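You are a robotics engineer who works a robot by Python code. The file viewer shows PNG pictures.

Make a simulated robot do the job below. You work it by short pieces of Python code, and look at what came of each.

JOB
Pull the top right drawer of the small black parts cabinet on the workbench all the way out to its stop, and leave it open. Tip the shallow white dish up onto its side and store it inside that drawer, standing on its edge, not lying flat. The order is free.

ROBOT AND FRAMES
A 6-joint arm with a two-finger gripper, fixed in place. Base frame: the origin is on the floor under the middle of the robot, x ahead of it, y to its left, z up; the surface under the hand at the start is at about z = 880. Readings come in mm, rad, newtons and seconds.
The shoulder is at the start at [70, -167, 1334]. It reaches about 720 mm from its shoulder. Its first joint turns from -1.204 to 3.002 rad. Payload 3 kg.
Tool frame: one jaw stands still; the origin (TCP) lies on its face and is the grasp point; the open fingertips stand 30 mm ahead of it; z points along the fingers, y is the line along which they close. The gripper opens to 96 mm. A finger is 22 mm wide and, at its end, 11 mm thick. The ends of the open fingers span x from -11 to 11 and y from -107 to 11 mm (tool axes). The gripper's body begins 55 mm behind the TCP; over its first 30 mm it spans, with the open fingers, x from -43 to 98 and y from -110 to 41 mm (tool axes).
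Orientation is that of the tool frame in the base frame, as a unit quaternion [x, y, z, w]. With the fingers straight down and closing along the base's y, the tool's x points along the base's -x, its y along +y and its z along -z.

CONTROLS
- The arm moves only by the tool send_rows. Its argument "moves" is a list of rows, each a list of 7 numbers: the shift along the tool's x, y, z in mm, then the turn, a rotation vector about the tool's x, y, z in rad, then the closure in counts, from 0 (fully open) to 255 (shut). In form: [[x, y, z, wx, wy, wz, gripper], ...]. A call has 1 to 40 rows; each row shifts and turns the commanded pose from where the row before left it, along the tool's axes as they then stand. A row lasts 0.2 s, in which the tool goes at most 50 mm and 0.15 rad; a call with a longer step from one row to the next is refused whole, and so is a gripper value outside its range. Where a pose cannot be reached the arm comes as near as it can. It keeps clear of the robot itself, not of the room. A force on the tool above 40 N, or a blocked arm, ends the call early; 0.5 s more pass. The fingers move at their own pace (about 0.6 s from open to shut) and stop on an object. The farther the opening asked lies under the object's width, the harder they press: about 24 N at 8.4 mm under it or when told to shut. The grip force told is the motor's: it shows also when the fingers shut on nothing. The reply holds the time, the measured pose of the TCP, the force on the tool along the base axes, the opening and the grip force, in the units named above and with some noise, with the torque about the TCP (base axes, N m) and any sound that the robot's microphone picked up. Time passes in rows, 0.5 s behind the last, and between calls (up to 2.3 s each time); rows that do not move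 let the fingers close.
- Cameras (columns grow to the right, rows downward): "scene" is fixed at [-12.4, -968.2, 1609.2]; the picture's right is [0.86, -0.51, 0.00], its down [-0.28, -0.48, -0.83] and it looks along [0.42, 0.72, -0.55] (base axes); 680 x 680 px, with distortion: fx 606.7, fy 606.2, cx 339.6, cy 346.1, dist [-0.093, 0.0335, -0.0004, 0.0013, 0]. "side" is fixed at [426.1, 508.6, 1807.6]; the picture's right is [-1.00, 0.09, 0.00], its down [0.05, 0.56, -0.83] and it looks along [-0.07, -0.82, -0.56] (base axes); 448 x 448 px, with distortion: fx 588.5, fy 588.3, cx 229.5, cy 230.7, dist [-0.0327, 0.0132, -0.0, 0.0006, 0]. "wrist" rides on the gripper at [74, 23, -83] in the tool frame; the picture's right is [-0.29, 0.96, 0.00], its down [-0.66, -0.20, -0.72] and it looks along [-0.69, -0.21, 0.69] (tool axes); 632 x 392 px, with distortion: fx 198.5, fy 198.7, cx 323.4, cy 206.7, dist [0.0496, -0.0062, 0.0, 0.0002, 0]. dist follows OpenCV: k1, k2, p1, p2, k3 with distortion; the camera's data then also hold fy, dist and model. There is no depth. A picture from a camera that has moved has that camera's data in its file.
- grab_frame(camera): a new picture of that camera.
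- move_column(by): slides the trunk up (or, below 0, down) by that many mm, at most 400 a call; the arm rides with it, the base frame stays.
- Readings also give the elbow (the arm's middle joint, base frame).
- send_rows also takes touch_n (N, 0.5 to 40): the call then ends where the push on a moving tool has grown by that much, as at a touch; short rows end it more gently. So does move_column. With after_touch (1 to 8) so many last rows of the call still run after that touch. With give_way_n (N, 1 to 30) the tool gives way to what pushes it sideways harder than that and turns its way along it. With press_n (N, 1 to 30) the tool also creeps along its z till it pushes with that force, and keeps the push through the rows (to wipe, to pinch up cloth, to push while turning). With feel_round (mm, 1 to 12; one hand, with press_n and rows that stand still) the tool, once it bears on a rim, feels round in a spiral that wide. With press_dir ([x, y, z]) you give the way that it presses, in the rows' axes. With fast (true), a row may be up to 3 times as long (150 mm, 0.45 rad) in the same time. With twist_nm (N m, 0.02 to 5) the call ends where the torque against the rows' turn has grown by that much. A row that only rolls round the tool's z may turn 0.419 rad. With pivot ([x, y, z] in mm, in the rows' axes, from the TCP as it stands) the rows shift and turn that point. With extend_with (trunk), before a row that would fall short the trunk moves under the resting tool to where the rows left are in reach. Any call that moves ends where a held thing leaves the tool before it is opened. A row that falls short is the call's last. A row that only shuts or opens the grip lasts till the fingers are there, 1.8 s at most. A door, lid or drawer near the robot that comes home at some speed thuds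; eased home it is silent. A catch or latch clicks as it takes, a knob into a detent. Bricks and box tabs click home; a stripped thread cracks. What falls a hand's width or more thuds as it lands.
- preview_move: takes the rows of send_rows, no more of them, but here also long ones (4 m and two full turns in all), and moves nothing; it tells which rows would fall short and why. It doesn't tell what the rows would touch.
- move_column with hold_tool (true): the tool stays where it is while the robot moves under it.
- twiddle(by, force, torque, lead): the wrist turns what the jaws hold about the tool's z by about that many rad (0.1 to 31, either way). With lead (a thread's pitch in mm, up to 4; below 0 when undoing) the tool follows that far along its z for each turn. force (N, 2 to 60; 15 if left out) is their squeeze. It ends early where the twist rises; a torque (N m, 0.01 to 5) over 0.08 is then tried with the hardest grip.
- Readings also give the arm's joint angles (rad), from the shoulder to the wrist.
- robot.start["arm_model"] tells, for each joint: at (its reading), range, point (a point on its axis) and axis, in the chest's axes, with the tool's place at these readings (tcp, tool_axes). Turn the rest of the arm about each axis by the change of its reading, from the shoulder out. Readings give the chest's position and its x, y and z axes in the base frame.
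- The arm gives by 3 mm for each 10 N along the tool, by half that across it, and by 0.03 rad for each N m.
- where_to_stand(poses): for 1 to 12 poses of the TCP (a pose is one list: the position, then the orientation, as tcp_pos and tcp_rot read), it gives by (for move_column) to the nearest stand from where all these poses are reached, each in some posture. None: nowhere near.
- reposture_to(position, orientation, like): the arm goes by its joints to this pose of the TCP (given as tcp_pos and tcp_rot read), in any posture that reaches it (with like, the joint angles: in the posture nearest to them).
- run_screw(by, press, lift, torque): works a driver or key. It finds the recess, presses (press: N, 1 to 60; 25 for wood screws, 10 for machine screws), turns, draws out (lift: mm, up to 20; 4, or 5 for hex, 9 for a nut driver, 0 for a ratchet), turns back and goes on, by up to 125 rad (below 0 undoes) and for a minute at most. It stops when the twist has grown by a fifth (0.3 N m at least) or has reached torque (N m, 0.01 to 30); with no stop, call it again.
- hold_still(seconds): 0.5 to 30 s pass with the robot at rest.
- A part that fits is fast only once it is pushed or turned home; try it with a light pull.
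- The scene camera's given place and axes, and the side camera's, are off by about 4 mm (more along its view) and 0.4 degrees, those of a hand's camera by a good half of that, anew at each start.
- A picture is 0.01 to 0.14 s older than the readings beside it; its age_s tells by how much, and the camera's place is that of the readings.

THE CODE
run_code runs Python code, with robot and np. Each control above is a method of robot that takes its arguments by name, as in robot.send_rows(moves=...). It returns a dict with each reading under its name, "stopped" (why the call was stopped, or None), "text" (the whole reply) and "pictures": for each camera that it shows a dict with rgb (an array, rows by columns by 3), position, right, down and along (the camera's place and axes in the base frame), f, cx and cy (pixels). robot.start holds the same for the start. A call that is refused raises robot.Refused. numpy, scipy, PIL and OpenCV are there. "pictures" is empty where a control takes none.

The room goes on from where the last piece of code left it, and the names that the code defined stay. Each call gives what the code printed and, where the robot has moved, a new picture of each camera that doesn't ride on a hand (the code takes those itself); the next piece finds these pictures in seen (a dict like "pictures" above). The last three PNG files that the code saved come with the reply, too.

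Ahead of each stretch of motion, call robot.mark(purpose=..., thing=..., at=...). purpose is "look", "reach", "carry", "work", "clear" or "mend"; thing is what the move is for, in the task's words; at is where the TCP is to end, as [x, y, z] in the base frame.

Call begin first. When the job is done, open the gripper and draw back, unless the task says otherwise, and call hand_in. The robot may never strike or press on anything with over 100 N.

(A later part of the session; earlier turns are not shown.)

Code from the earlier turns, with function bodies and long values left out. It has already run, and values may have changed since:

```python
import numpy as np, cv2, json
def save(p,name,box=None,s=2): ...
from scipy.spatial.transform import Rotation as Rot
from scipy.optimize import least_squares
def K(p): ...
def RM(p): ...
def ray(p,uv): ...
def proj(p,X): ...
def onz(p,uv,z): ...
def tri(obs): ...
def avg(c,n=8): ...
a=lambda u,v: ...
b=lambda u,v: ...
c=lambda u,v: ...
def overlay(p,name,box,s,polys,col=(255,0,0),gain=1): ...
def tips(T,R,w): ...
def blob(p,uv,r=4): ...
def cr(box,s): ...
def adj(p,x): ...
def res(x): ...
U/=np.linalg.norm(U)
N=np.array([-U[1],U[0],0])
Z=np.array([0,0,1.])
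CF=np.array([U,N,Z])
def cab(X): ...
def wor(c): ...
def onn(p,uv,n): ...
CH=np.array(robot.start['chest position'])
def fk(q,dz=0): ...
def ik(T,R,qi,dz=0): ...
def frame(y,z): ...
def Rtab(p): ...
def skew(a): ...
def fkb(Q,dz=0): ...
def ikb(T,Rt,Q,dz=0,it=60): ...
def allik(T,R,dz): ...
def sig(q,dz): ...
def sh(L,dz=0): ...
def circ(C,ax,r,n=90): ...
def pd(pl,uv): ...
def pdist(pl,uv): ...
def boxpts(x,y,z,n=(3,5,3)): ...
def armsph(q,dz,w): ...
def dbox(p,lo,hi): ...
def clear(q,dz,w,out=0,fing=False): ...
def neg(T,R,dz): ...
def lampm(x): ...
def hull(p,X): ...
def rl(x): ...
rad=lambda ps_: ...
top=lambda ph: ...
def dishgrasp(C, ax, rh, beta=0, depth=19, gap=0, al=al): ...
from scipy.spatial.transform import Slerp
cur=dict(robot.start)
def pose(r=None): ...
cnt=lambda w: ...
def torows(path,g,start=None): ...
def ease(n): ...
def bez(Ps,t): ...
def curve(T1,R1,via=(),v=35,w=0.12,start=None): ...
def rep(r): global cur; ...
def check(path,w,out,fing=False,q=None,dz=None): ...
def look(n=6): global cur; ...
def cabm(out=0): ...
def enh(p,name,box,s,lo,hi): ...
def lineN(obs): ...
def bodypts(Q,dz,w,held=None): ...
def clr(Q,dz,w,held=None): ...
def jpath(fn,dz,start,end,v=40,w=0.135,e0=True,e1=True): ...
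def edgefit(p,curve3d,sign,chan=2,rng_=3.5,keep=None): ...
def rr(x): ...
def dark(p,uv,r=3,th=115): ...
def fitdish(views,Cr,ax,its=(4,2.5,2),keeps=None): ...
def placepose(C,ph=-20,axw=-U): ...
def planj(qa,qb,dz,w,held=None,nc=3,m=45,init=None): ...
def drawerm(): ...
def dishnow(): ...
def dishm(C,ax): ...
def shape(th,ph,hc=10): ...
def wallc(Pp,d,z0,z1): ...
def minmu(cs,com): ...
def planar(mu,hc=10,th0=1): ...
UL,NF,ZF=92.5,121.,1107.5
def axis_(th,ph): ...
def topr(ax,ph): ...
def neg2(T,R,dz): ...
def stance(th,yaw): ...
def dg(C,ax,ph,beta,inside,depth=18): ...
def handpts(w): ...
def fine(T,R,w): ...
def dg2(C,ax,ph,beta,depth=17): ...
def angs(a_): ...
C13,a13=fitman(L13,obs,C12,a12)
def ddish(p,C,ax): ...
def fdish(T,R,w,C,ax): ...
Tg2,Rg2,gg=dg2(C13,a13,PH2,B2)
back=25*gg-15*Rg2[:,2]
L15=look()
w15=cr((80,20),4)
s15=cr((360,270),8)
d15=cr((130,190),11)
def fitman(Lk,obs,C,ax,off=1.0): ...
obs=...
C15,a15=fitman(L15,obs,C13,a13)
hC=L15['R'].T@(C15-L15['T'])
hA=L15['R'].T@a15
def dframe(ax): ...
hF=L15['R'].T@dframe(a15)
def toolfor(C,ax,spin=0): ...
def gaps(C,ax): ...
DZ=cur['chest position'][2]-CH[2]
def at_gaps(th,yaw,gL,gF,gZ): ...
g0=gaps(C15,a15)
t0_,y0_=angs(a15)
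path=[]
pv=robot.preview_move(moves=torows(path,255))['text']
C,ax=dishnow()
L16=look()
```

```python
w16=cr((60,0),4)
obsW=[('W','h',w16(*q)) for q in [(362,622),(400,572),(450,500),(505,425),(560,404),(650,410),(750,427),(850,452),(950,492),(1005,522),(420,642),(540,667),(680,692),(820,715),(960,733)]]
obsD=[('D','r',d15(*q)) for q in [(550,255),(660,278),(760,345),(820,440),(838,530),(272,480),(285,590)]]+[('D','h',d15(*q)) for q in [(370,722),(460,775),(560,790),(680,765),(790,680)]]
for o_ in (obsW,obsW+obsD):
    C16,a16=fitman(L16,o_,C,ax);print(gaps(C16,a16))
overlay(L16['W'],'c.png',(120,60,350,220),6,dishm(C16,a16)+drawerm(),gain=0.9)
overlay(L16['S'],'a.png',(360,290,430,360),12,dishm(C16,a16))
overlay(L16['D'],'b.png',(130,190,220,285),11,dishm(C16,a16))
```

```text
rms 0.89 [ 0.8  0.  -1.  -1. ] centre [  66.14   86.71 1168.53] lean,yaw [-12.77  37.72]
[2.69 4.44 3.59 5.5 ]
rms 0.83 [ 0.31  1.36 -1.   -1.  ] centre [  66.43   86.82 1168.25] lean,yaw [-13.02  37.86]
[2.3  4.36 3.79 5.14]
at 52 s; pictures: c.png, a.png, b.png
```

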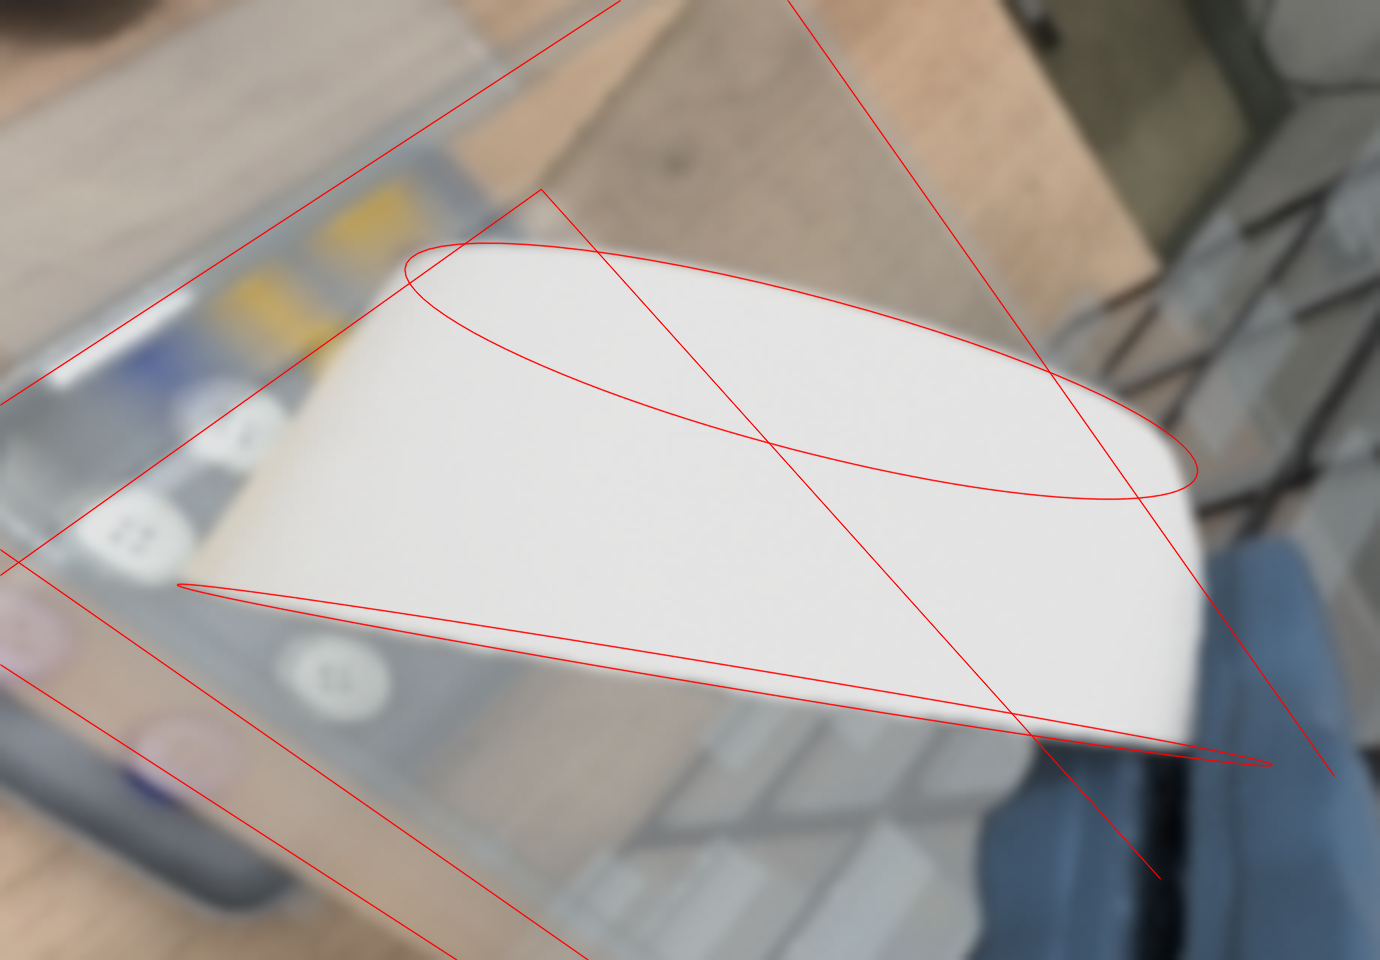

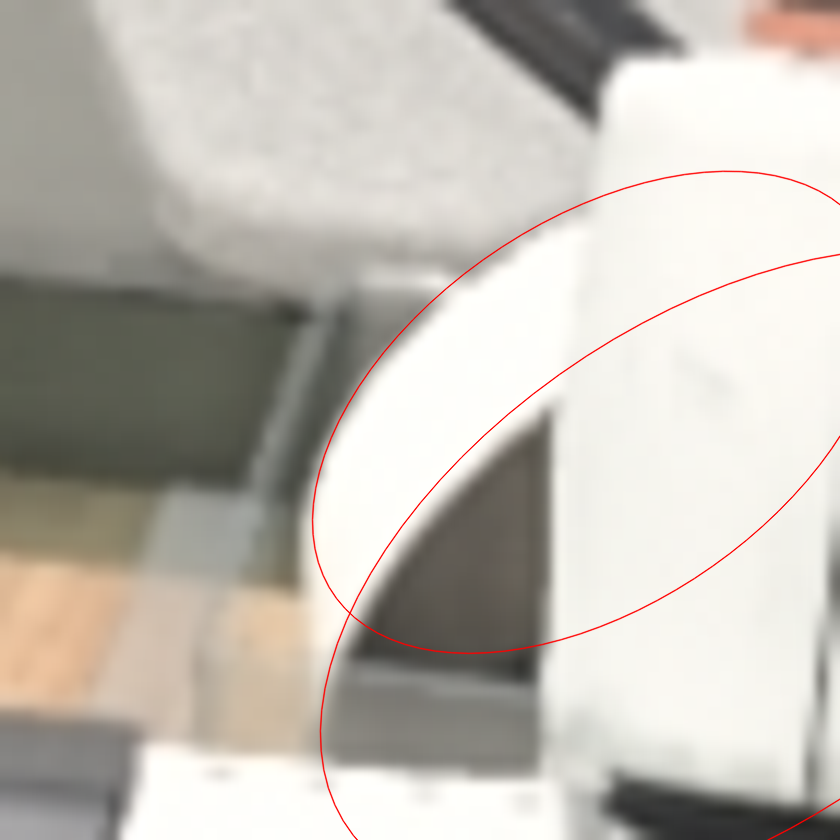

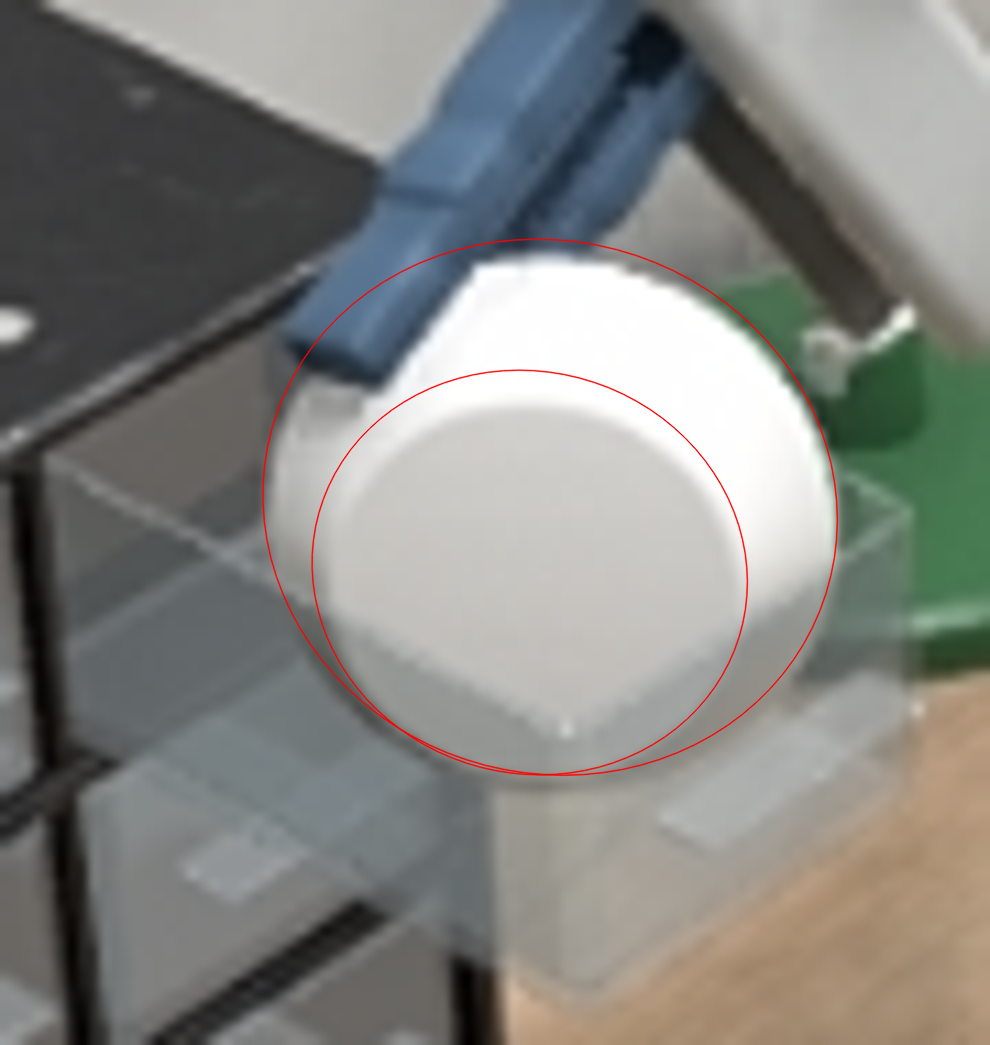

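```python
hC=L16['R'].T@(C16-L16['T']);hA=L16['R'].T@a16
def creep(dv,n,tn):
    global cur
    T,R=pose();cur=robot.send_rows(moves=torows([(T+d*dv,R) for d in np.arange(1,n+1.)],255),touch_n=tn)
    print(cur['stopped']);C,ax=dishnow();print(angs(ax),gaps(C,ax));return C,ax
C,ax=creep(N+0.15*U,10,1.5)
C,ax=creep(0.8*U,8,1.5)
C,ax=creep(-Z,10,2)
L17=look()
overlay(L17['W'],'c.png',(60,0,400,270),4,dishm(C,ax)+drawerm())
overlay(L17['S'],'a.png',(360,290,430,360),12,dishm(C,ax))
overlay(L17['D'],'b.png',(130,190,220,285),11,dishm(C,ax))
```

```text
stopped in row 7: the force on the tool changed by as much as was asked; the commanded pose now lies on the row's line, as far along as the tool got
dish [  69.43   92.24 1168.06] [-44.05 -34.35 -12.72] F [ 0.  -1.7 -0.5] M [ 0.01 -0.02  0.02]
[-12.82  37.95] [-0.71 -1.01  6.74  5.02]
stopped in row 6: the force on the tool changed by as much as was asked; the commanded pose now lies on the row's line, as far along as the tool got
dish [  69.73   90.84 1169.02] [-44.03 -34.38 -12.75] F [ 0.21 -1.06  0.4 ] M [-0.01 -0.01  0.03]
[-12.86  37.99] [-1.03  0.4   7.14  5.96]
stopped in row 6: the force on the tool changed by as much as was asked; the commanded pose now lies on the row's line, as far along as the tool got
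dish [  71.39   91.14 1164.67] [-44.04 -34.31 -12.86] F [-2.19 -0.78 -0.7 ] M [0.01 0.06 0.05]
[-12.97  37.92] [-2.68  0.08  8.39  1.58]
at 58 s; pictures: scene, side, c.png, a.png, b.png
```

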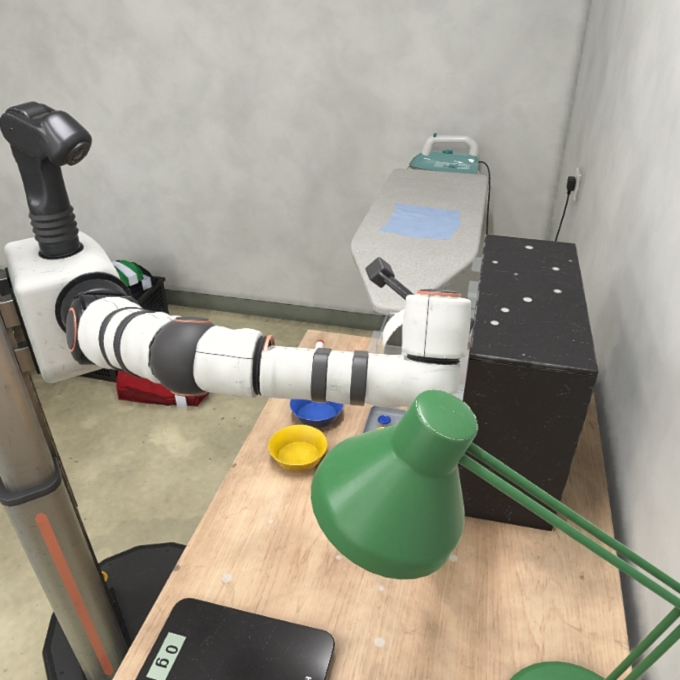

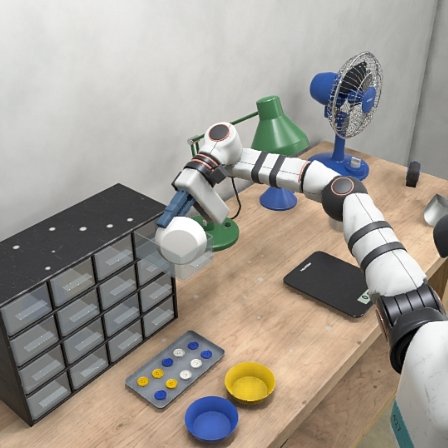

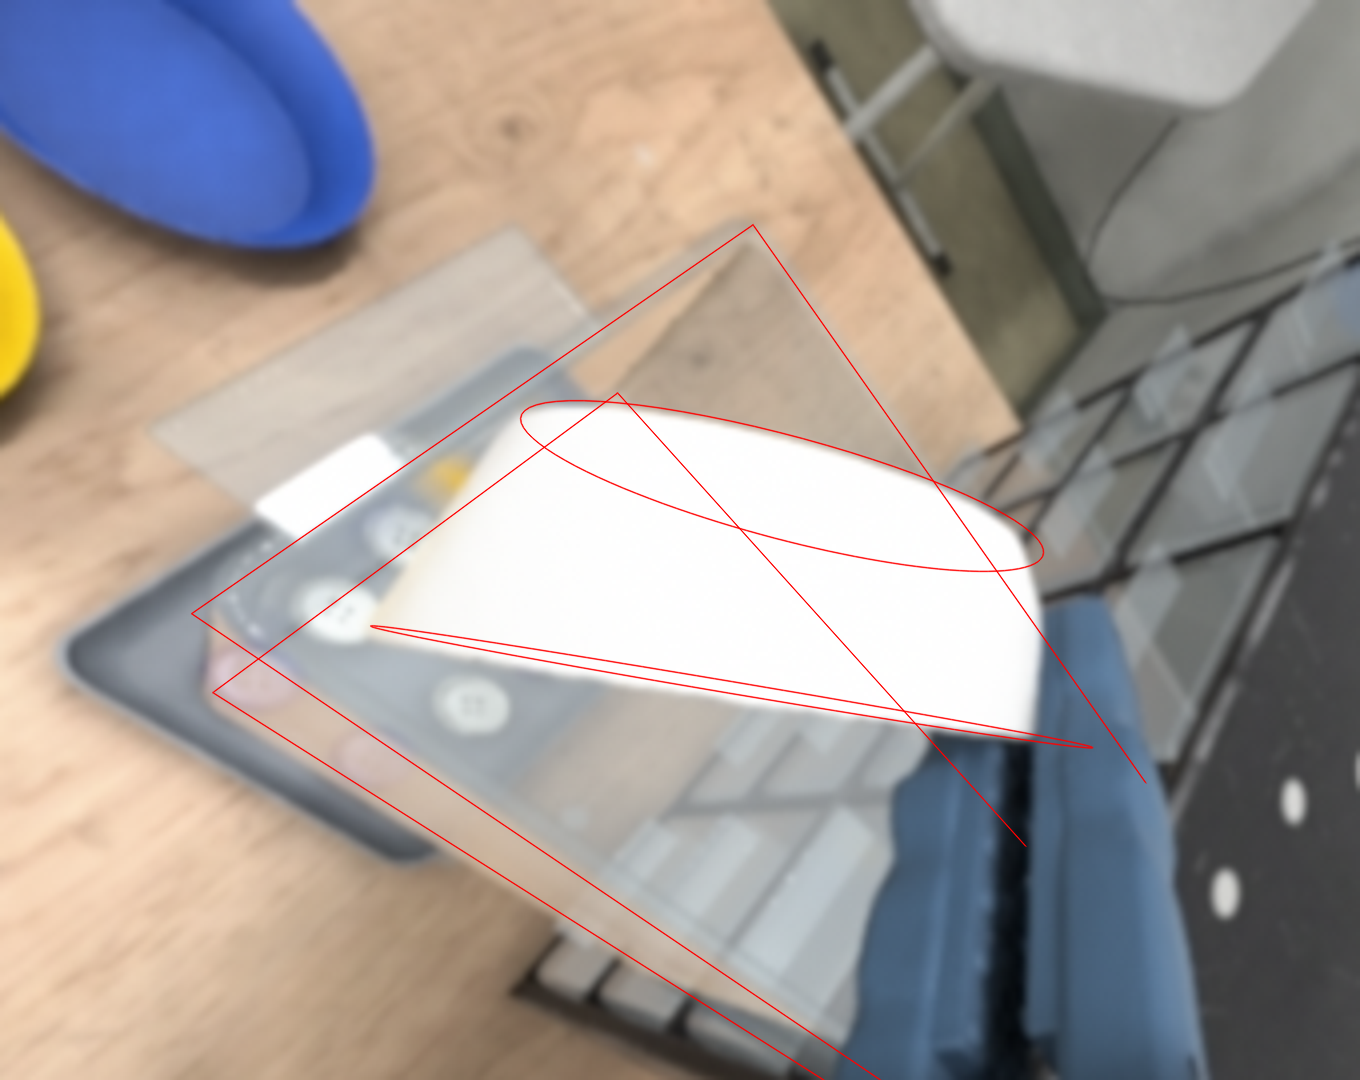

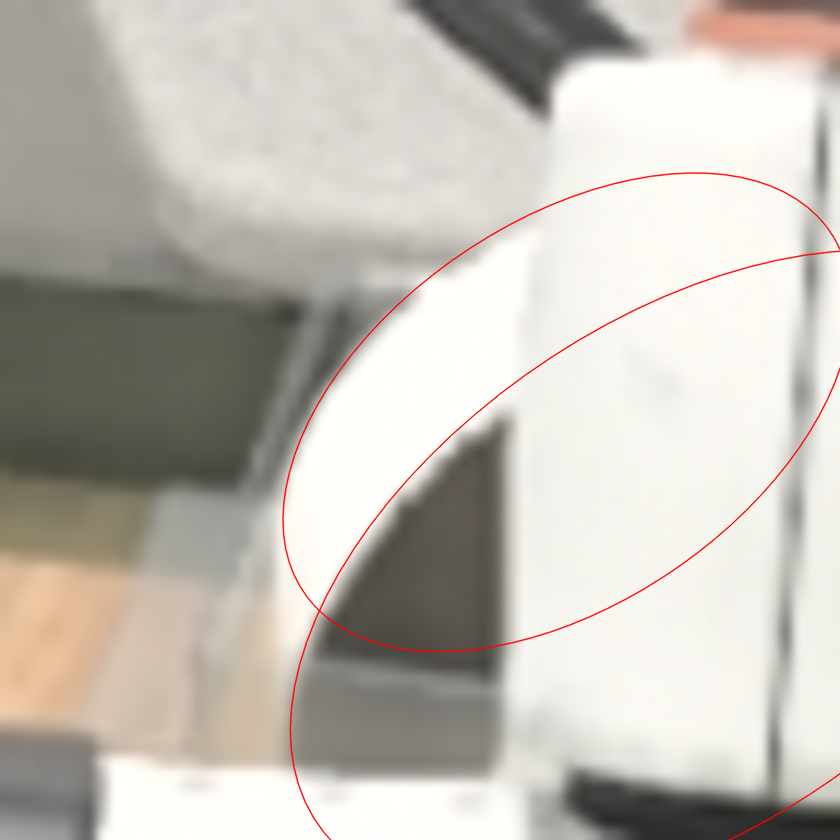

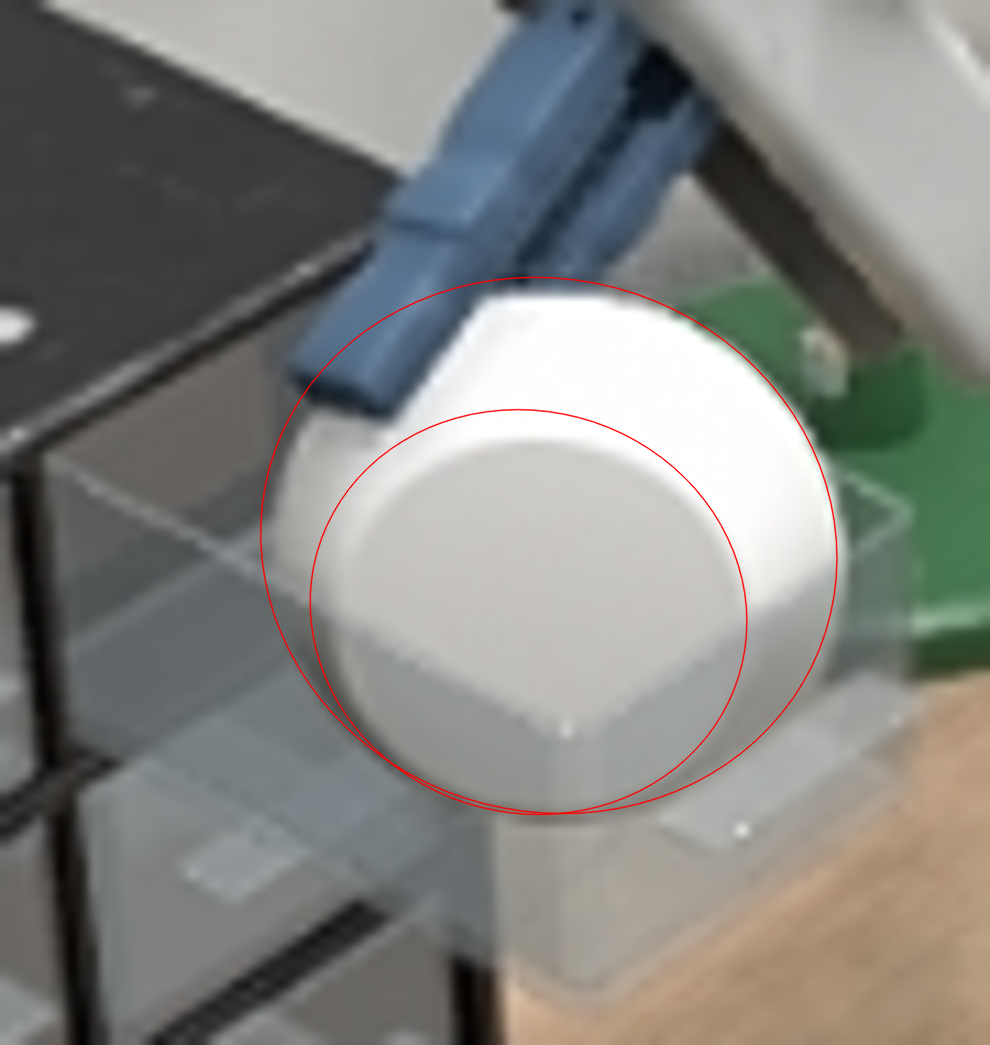

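```python
T,R=pose()
rep(robot.send_rows(moves=torows([(T-d*0.7*Z-0.1*d*U,R) for d in np.arange(1,7.)],255)+[[0,0,0,0,0,0,255]]*2,touch_n=3))
C,ax=dishnow();print(angs(ax),gaps(C,ax))
L18=look()
overlay(L18['W'],'c.png',(60,0,400,270),4,dishm(C,ax)+drawerm())
overlay(L18['D'],'b.png',(130,190,220,285),11,dishm(C,ax))
```

```text
t: 58.8
tcp_pos: [451.0, -439.7, 1202.8]
tcp_rot: [0.415, 0.746, 0.511, 0.105]
wrist_force: [0.9, -1.1, 0.4]
torque: [-0.01, -0.02, -0.03]
grip_width: 5.6
grip_force: 23.3
joint angles: [-0.309, 1.927, 0.0, 0.911, -0.007, 1.464, -2.826]
elbow: [127.3, -410.1, 1238.2]
joints allow a turn about the tool's z of: [5.76, -0.175]
trunk travel left (down, up): [-737.0, 203.0]
chest position: [0.2, -4.9, 1158.7]
chest axes: [[1.0, 0.0001, -0.0003], [-0.0001, 1.0, 0.0031], [0.0003, -0.0031, 1.0]]
stopped in row 3: the force on the tool changed by as much as was asked; the commanded pose now lies on the row's line, as far along as the tool got
cab [  44.64   49.82 1202.8 ]
dish [  69.92   91.86 1164.88] [-44.   -34.38 -12.84] F [-0.14 -1.41  0.4 ] M [-0.02 -0.01 -0.03]
[-12.95  38.01] [-1.25 -0.61  6.9   1.8 ]
at 59 s; pictures: scene, side, c.png, b.png
```

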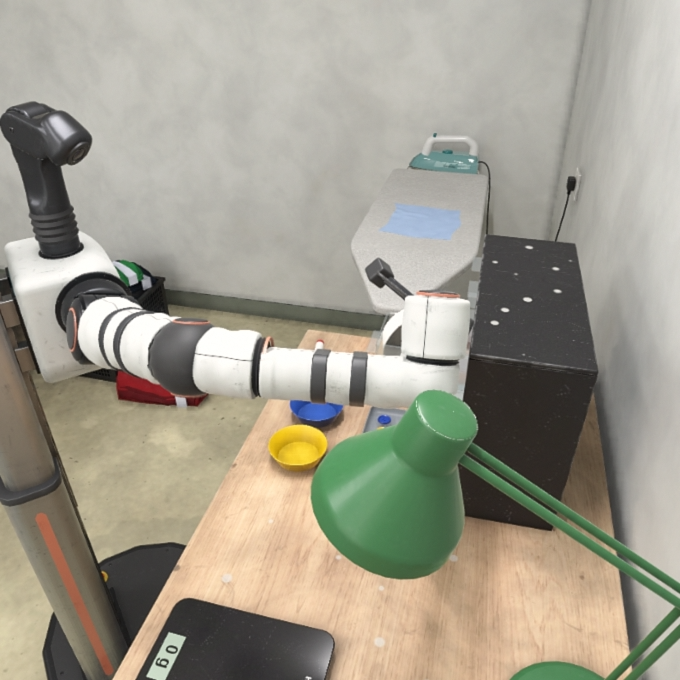

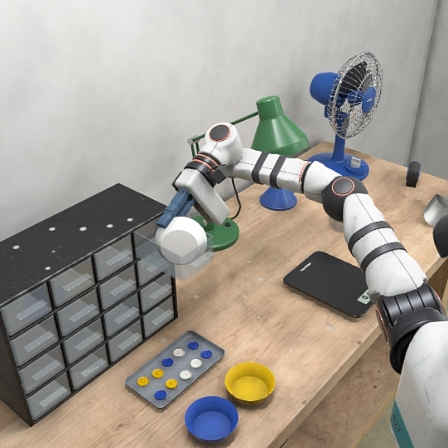

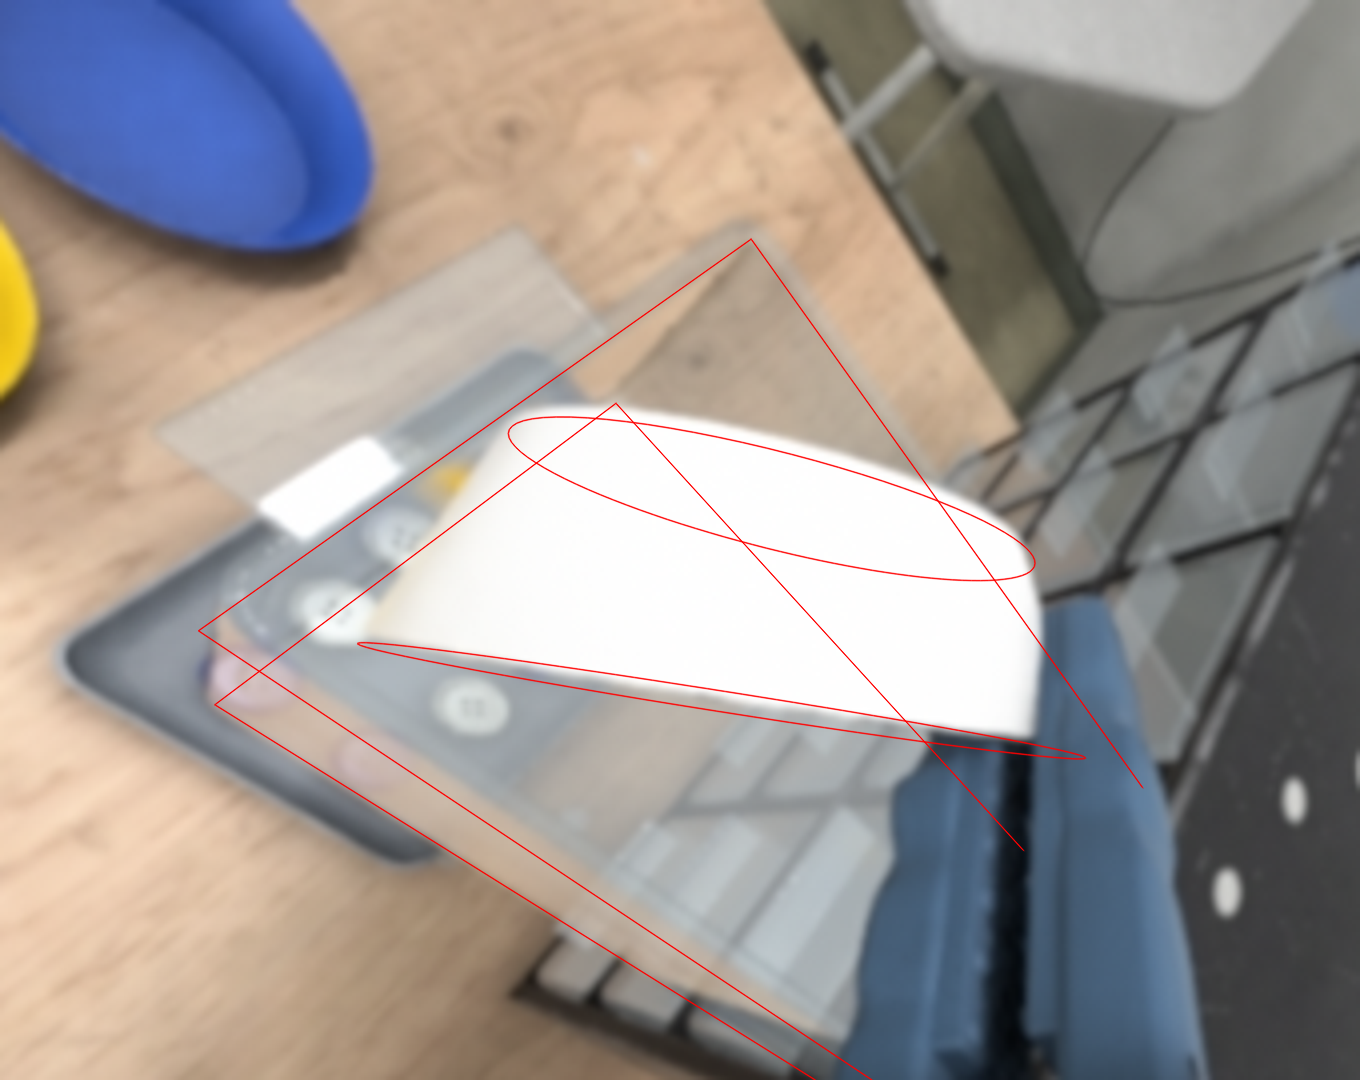

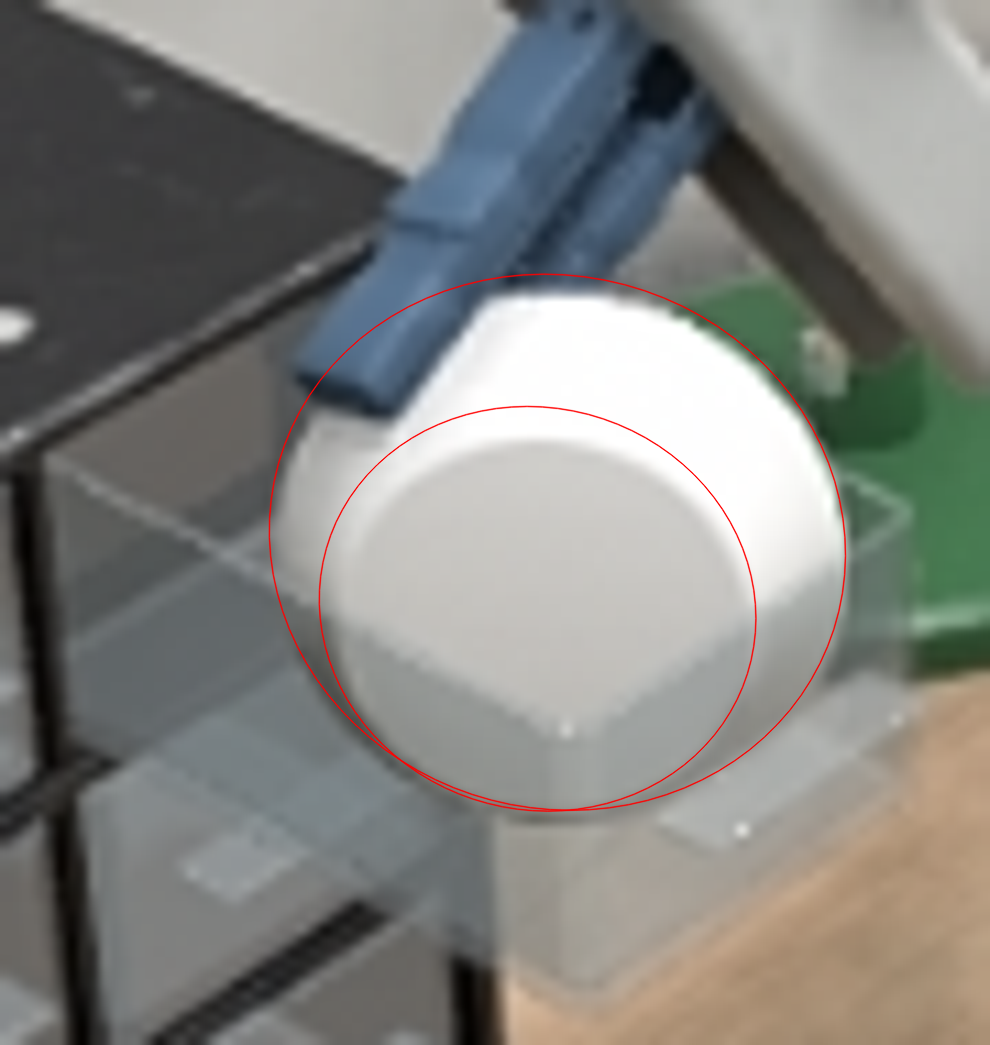

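```python
T,R=pose()
robot.mark(purpose='clear',thing='shallow white dish',at=(T+4.5*R[:,1]-2*R[:,2]).tolist())
g_=cnt(20)
rep(robot.send_rows(moves=[[0,0,0,0,0,0,g_],[0,1,0,0,0,0,g_],[0,1.5,-0.5,0,0,0,g_],[0,2,-1.5,0,0,0,g_]]))
L19=look()
overlay(L19['W'],'c.png',(60,0,400,270),4,dishm(C,ax)+drawerm())
overlay(L19['S'],'a.png',(360,290,430,360),12,dishm(C,ax))
overlay(L19['D'],'b.png',(130,190,220,285),11,dishm(C,ax))
```

```text
t: 60.2
tcp_pos: [453.3, -439.4, 1206.4]
tcp_rot: [0.415, 0.745, 0.511, 0.105]
wrist_force: [0.3, -1.3, -0.4]
torque: [-0.01, -0.01, 0.0]
grip_width: 19.7
grip_force: 0.0
joint angles: [-0.332, 1.948, 0.0, 0.89, 0.021, 1.478, -2.829]
elbow: [125.5, -412.4, 1242.0]
joints allow a turn about the tool's z of: [5.76, -0.175]
trunk travel left (down, up): [-737.0, 203.0]
chest position: [0.1, -4.8, 1158.7]
chest axes: [[1.0, 0.0, -0.0003], [0.0, 1.0, 0.003], [0.0003, -0.003, 1.0]]
cab [  46.48   48.41 1206.4 ]
at 60 s; pictures: scene, side, c.png, a.png, b.png
```

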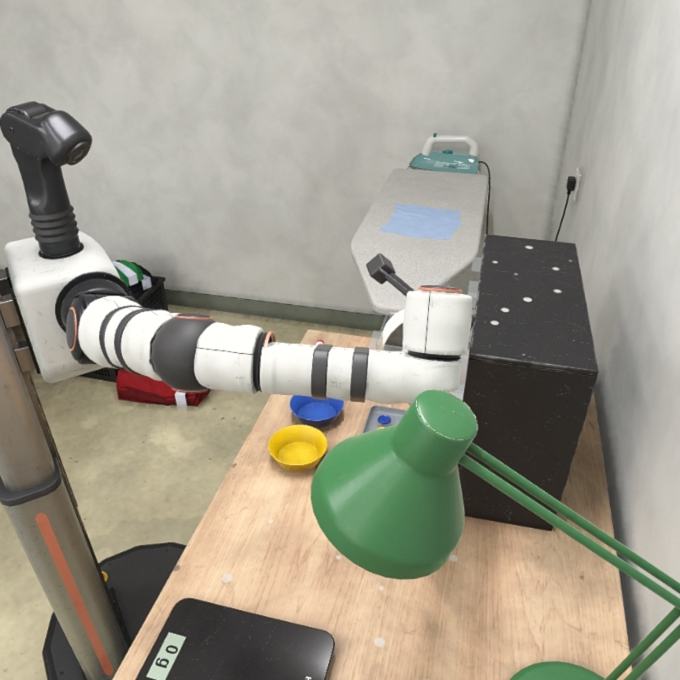

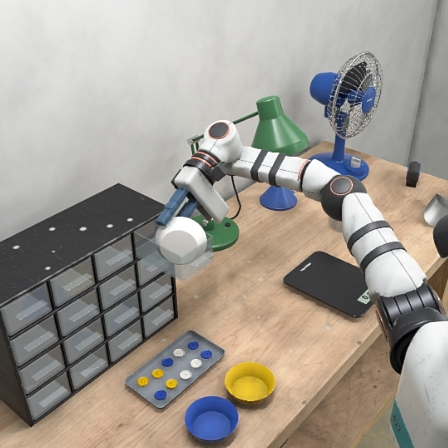

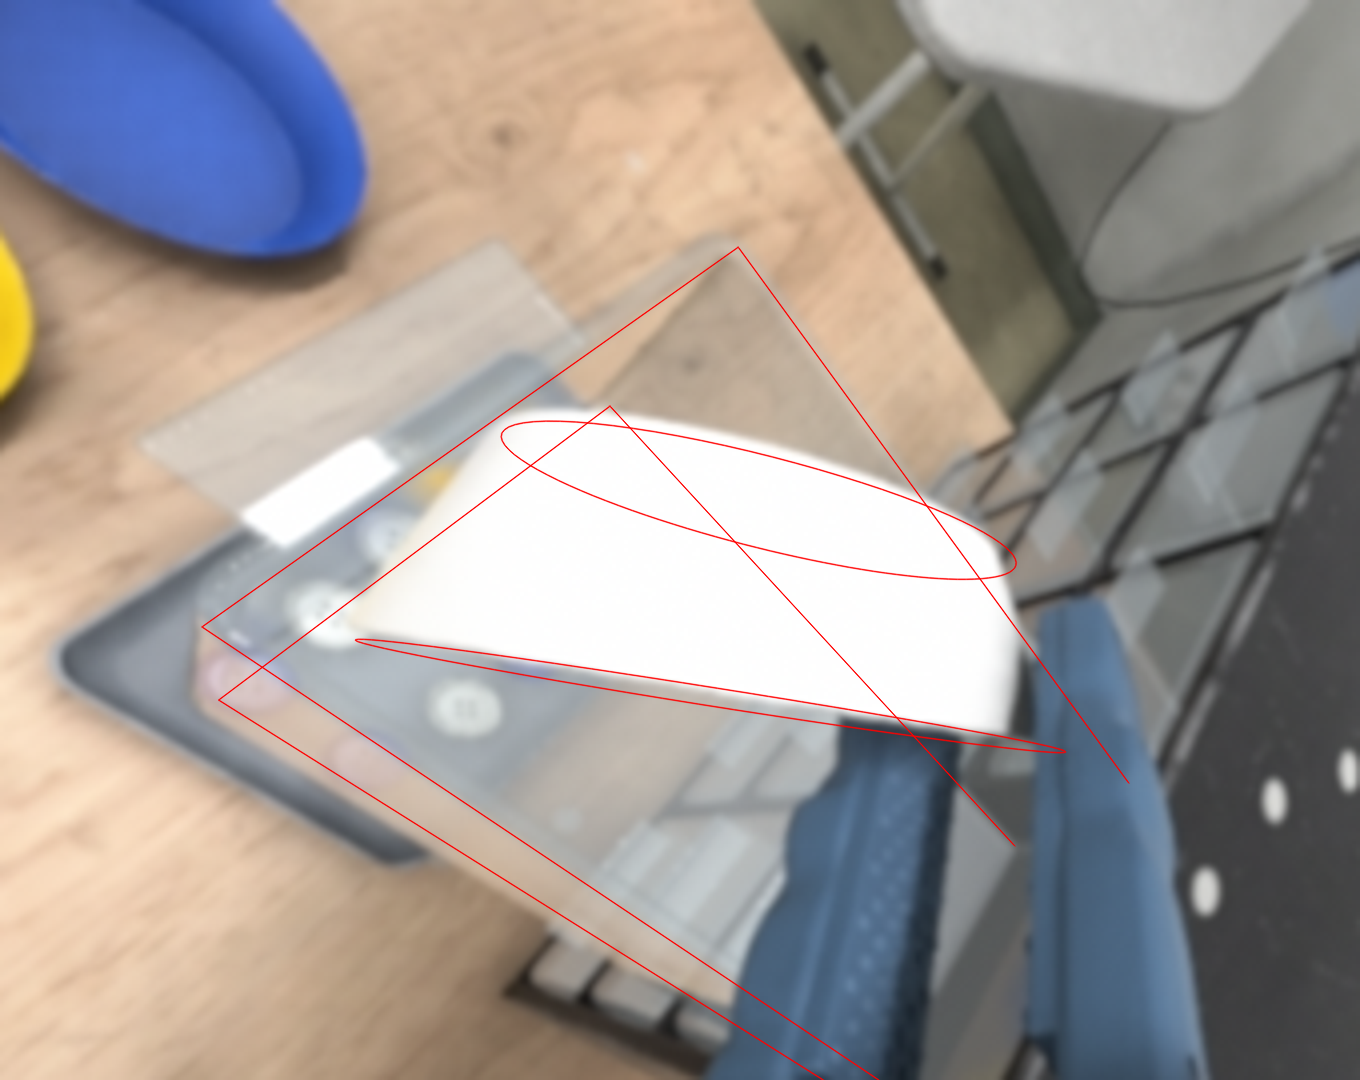

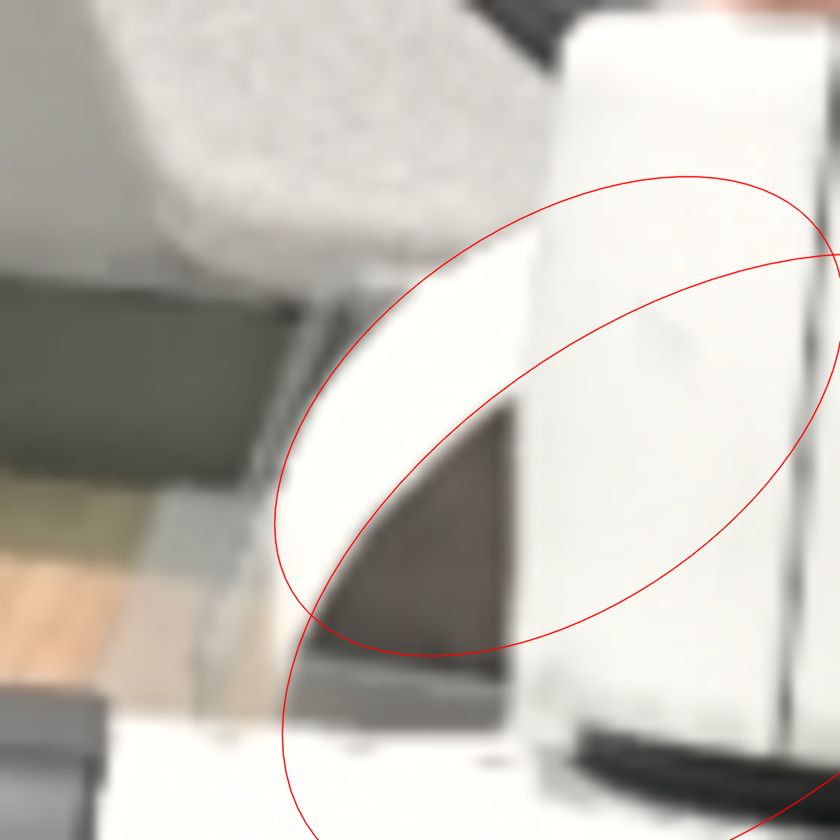

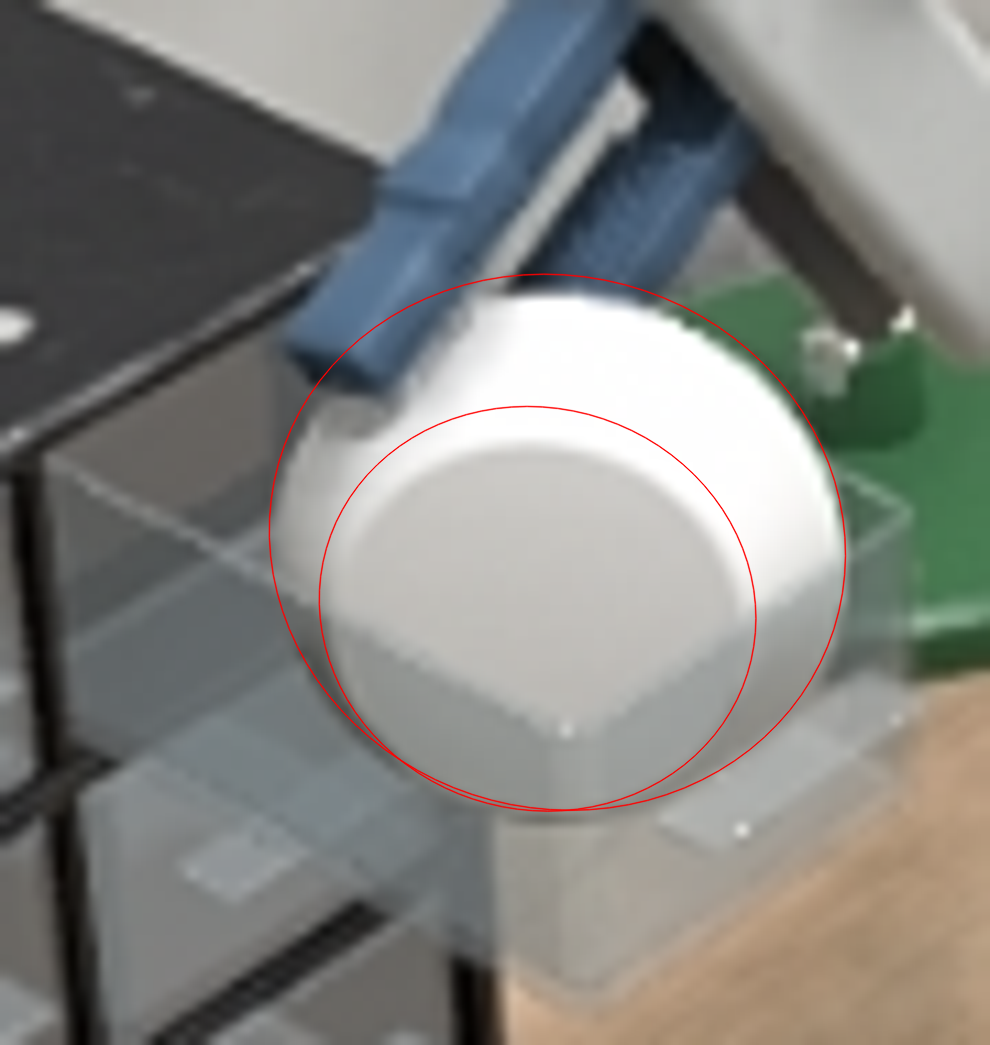

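```python
T,R=pose();DZ=cur['chest position'][2]-CH[2]
sl=Slerp([0,1],Rot.from_matrix([R,Rg2]));zt=R[:,2]
pw=[(T-d*zt+h_*Z+u*U,sl(t).as_matrix()) for d,h_,u,t in [(4,0,0,0),(12,0.3,0,0.01),(21,0.8,0,0.03),(30,2,0,0.07),(36,10,0,0.14),(38,28,0,0.23),(38,52,2,0.33),(38,78,4,0.43),(38,100,6,0.52),(38,115,7,0.58),(38,122,8,0.6)]]
ws=[20]*6+[35,60,85,96,96]
for p_,w_ in zip(pw,ws): print(cab(p_[0]),fdish(*p_,w_,C,ax),fine(*p_,w_))
check(pw,20,124)
rows=torows(pw,[cnt(w_) for w_ in ws]);print(np.linalg.norm(np.array(rows)[:,3:6],axis=1).max(),robot.preview_move(moves=rows)['text'])
```

```text
[  42.93   48.13 1208.22] (0.5, 11.0, 46.6) (18.5, 'fing-wR')
[  35.83   47.59 1212.16] (0.5, 10.8, 54.4) (18.8, 'fing-wR')
[  27.84   46.97 1216.76] (1.1, 10.8, 63.2) (19.1, 'fing-wR')
[  19.85   46.35 1222.06] (4.2, 11.0, 72.1) (19.4, 'fing-wR')
[  14.53   45.94 1232.79] (14.1, 9.5, 81.2) (24.5, 'fing-wR')
[  12.75   45.81 1251.7 ] (30.9, 16.9, 92.3) (40.5, 'fing-wR')
[  14.75   45.81 1275.7 ] (52.4, 27.9, 105.5) (52.5, 'fing-wR')
[  16.75   45.81 1301.7 ] (76.4, 42.7, 122.3) (63.3, 'fing-wR')
[  18.75   45.81 1323.7 ] (96.7, 58.0, 138.2) (73.5, 'fing-wR')
[  19.75   45.81 1338.7 ] (110.7, 69.9, 150.1) (85.0, 'fing-wR')
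[  20.75   45.81 1345.7 ] (117.4, 75.0, 155.3) (91.9, 'fing-wR')
-0.37 1.96 0.85 0.06 1.51 -2.85 e0.0 s-0.17 {'cab': (30, 'body'), 'drawer': (39, 'body'), 'lamp': (36, 'wrist'), 'bench': (249, 'upper')}
-0.37 1.96 0.82 0.05 1.53 -2.84 e0.0 s-0.17 {'cab': (38, 'body'), 'drawer': (47, 'body'), 'lamp': (31, 'wrist'), 'bench': (249, 'upper')}
-0.35 1.96 0.79 0.02 1.55 -2.83 e0.0 s-0.16 {'cab': (48, 'body'), 'drawer': (58, 'body'), 'lamp': (26, 'wrist'), 'bench': (250, 'upper')}
-0.32 1.96 0.77 -0.03 1.56 -2.80 e0.0 s-0.16 {'cab': (59, 'body'), 'drawer': (69, 'body'), 'lamp': (25, 'wrist'), 'bench': (250, 'upper')}
-0.26 1.97 0.76 -0.11 1.55 -2.75 e0.0 s-0.16 {'cab': (74, 'body'), 'drawer': (82, 'body'), 'lamp': (31, 'wrist'), 'bench': (252, 'upper')}
-0.23 2.02 0.74 -0.17 1.55 -2.69 e0.0 s-0.17 {'cab': (94, 'body'), 'drawer': (95, 'body'), 'lamp': (50, 'wrist'), 'bench': (255, 'upper')}
-0.22 2.10 0.70 -0.20 1.55 -2.63 e0.0 s-0.17 {'cab': (118, 'body'), 'drawer': (110, 'body'), 'lamp': (70, 'wrist'), 'bench': (261, 'upper')}
-0.26 2.19 0.61 -0.20 1.59 -2.58 e0.0 s-0.16 {'cab': (141, 'body'), 'drawer': (127, 'body'), 'lamp': (96, 'wrist'), 'bench': (266, 'upper')}
-0.33 2.27 0.49 -0.20 1.64 -2.55 e0.0 s-0.12 {'cab': (162, 'body'), 'drawer': (146, 'body'), 'lamp': (124, 'wrist'), 'bench': (270, 'upper')}
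-0.42 2.33 0.34 -0.16 1.72 -2.55 e0.0 s-0.07 {'cab': (177, 'body'), 'drawer': (159, 'body'), 'lamp': (144, 'wrist'), 'bench': (271, 'upper')}
-0.52 2.35 0.17 -0.10 1.80 -2.56 e0.8 s0.00 {'cab': (183, 'body'), 'drawer': (165, 'body'), 'lamp': (153, 'wrist'), 'bench': (270, 'upper')}
0.09458357770487122 every row is in reach
at 60 s; pictures: scene, side
```

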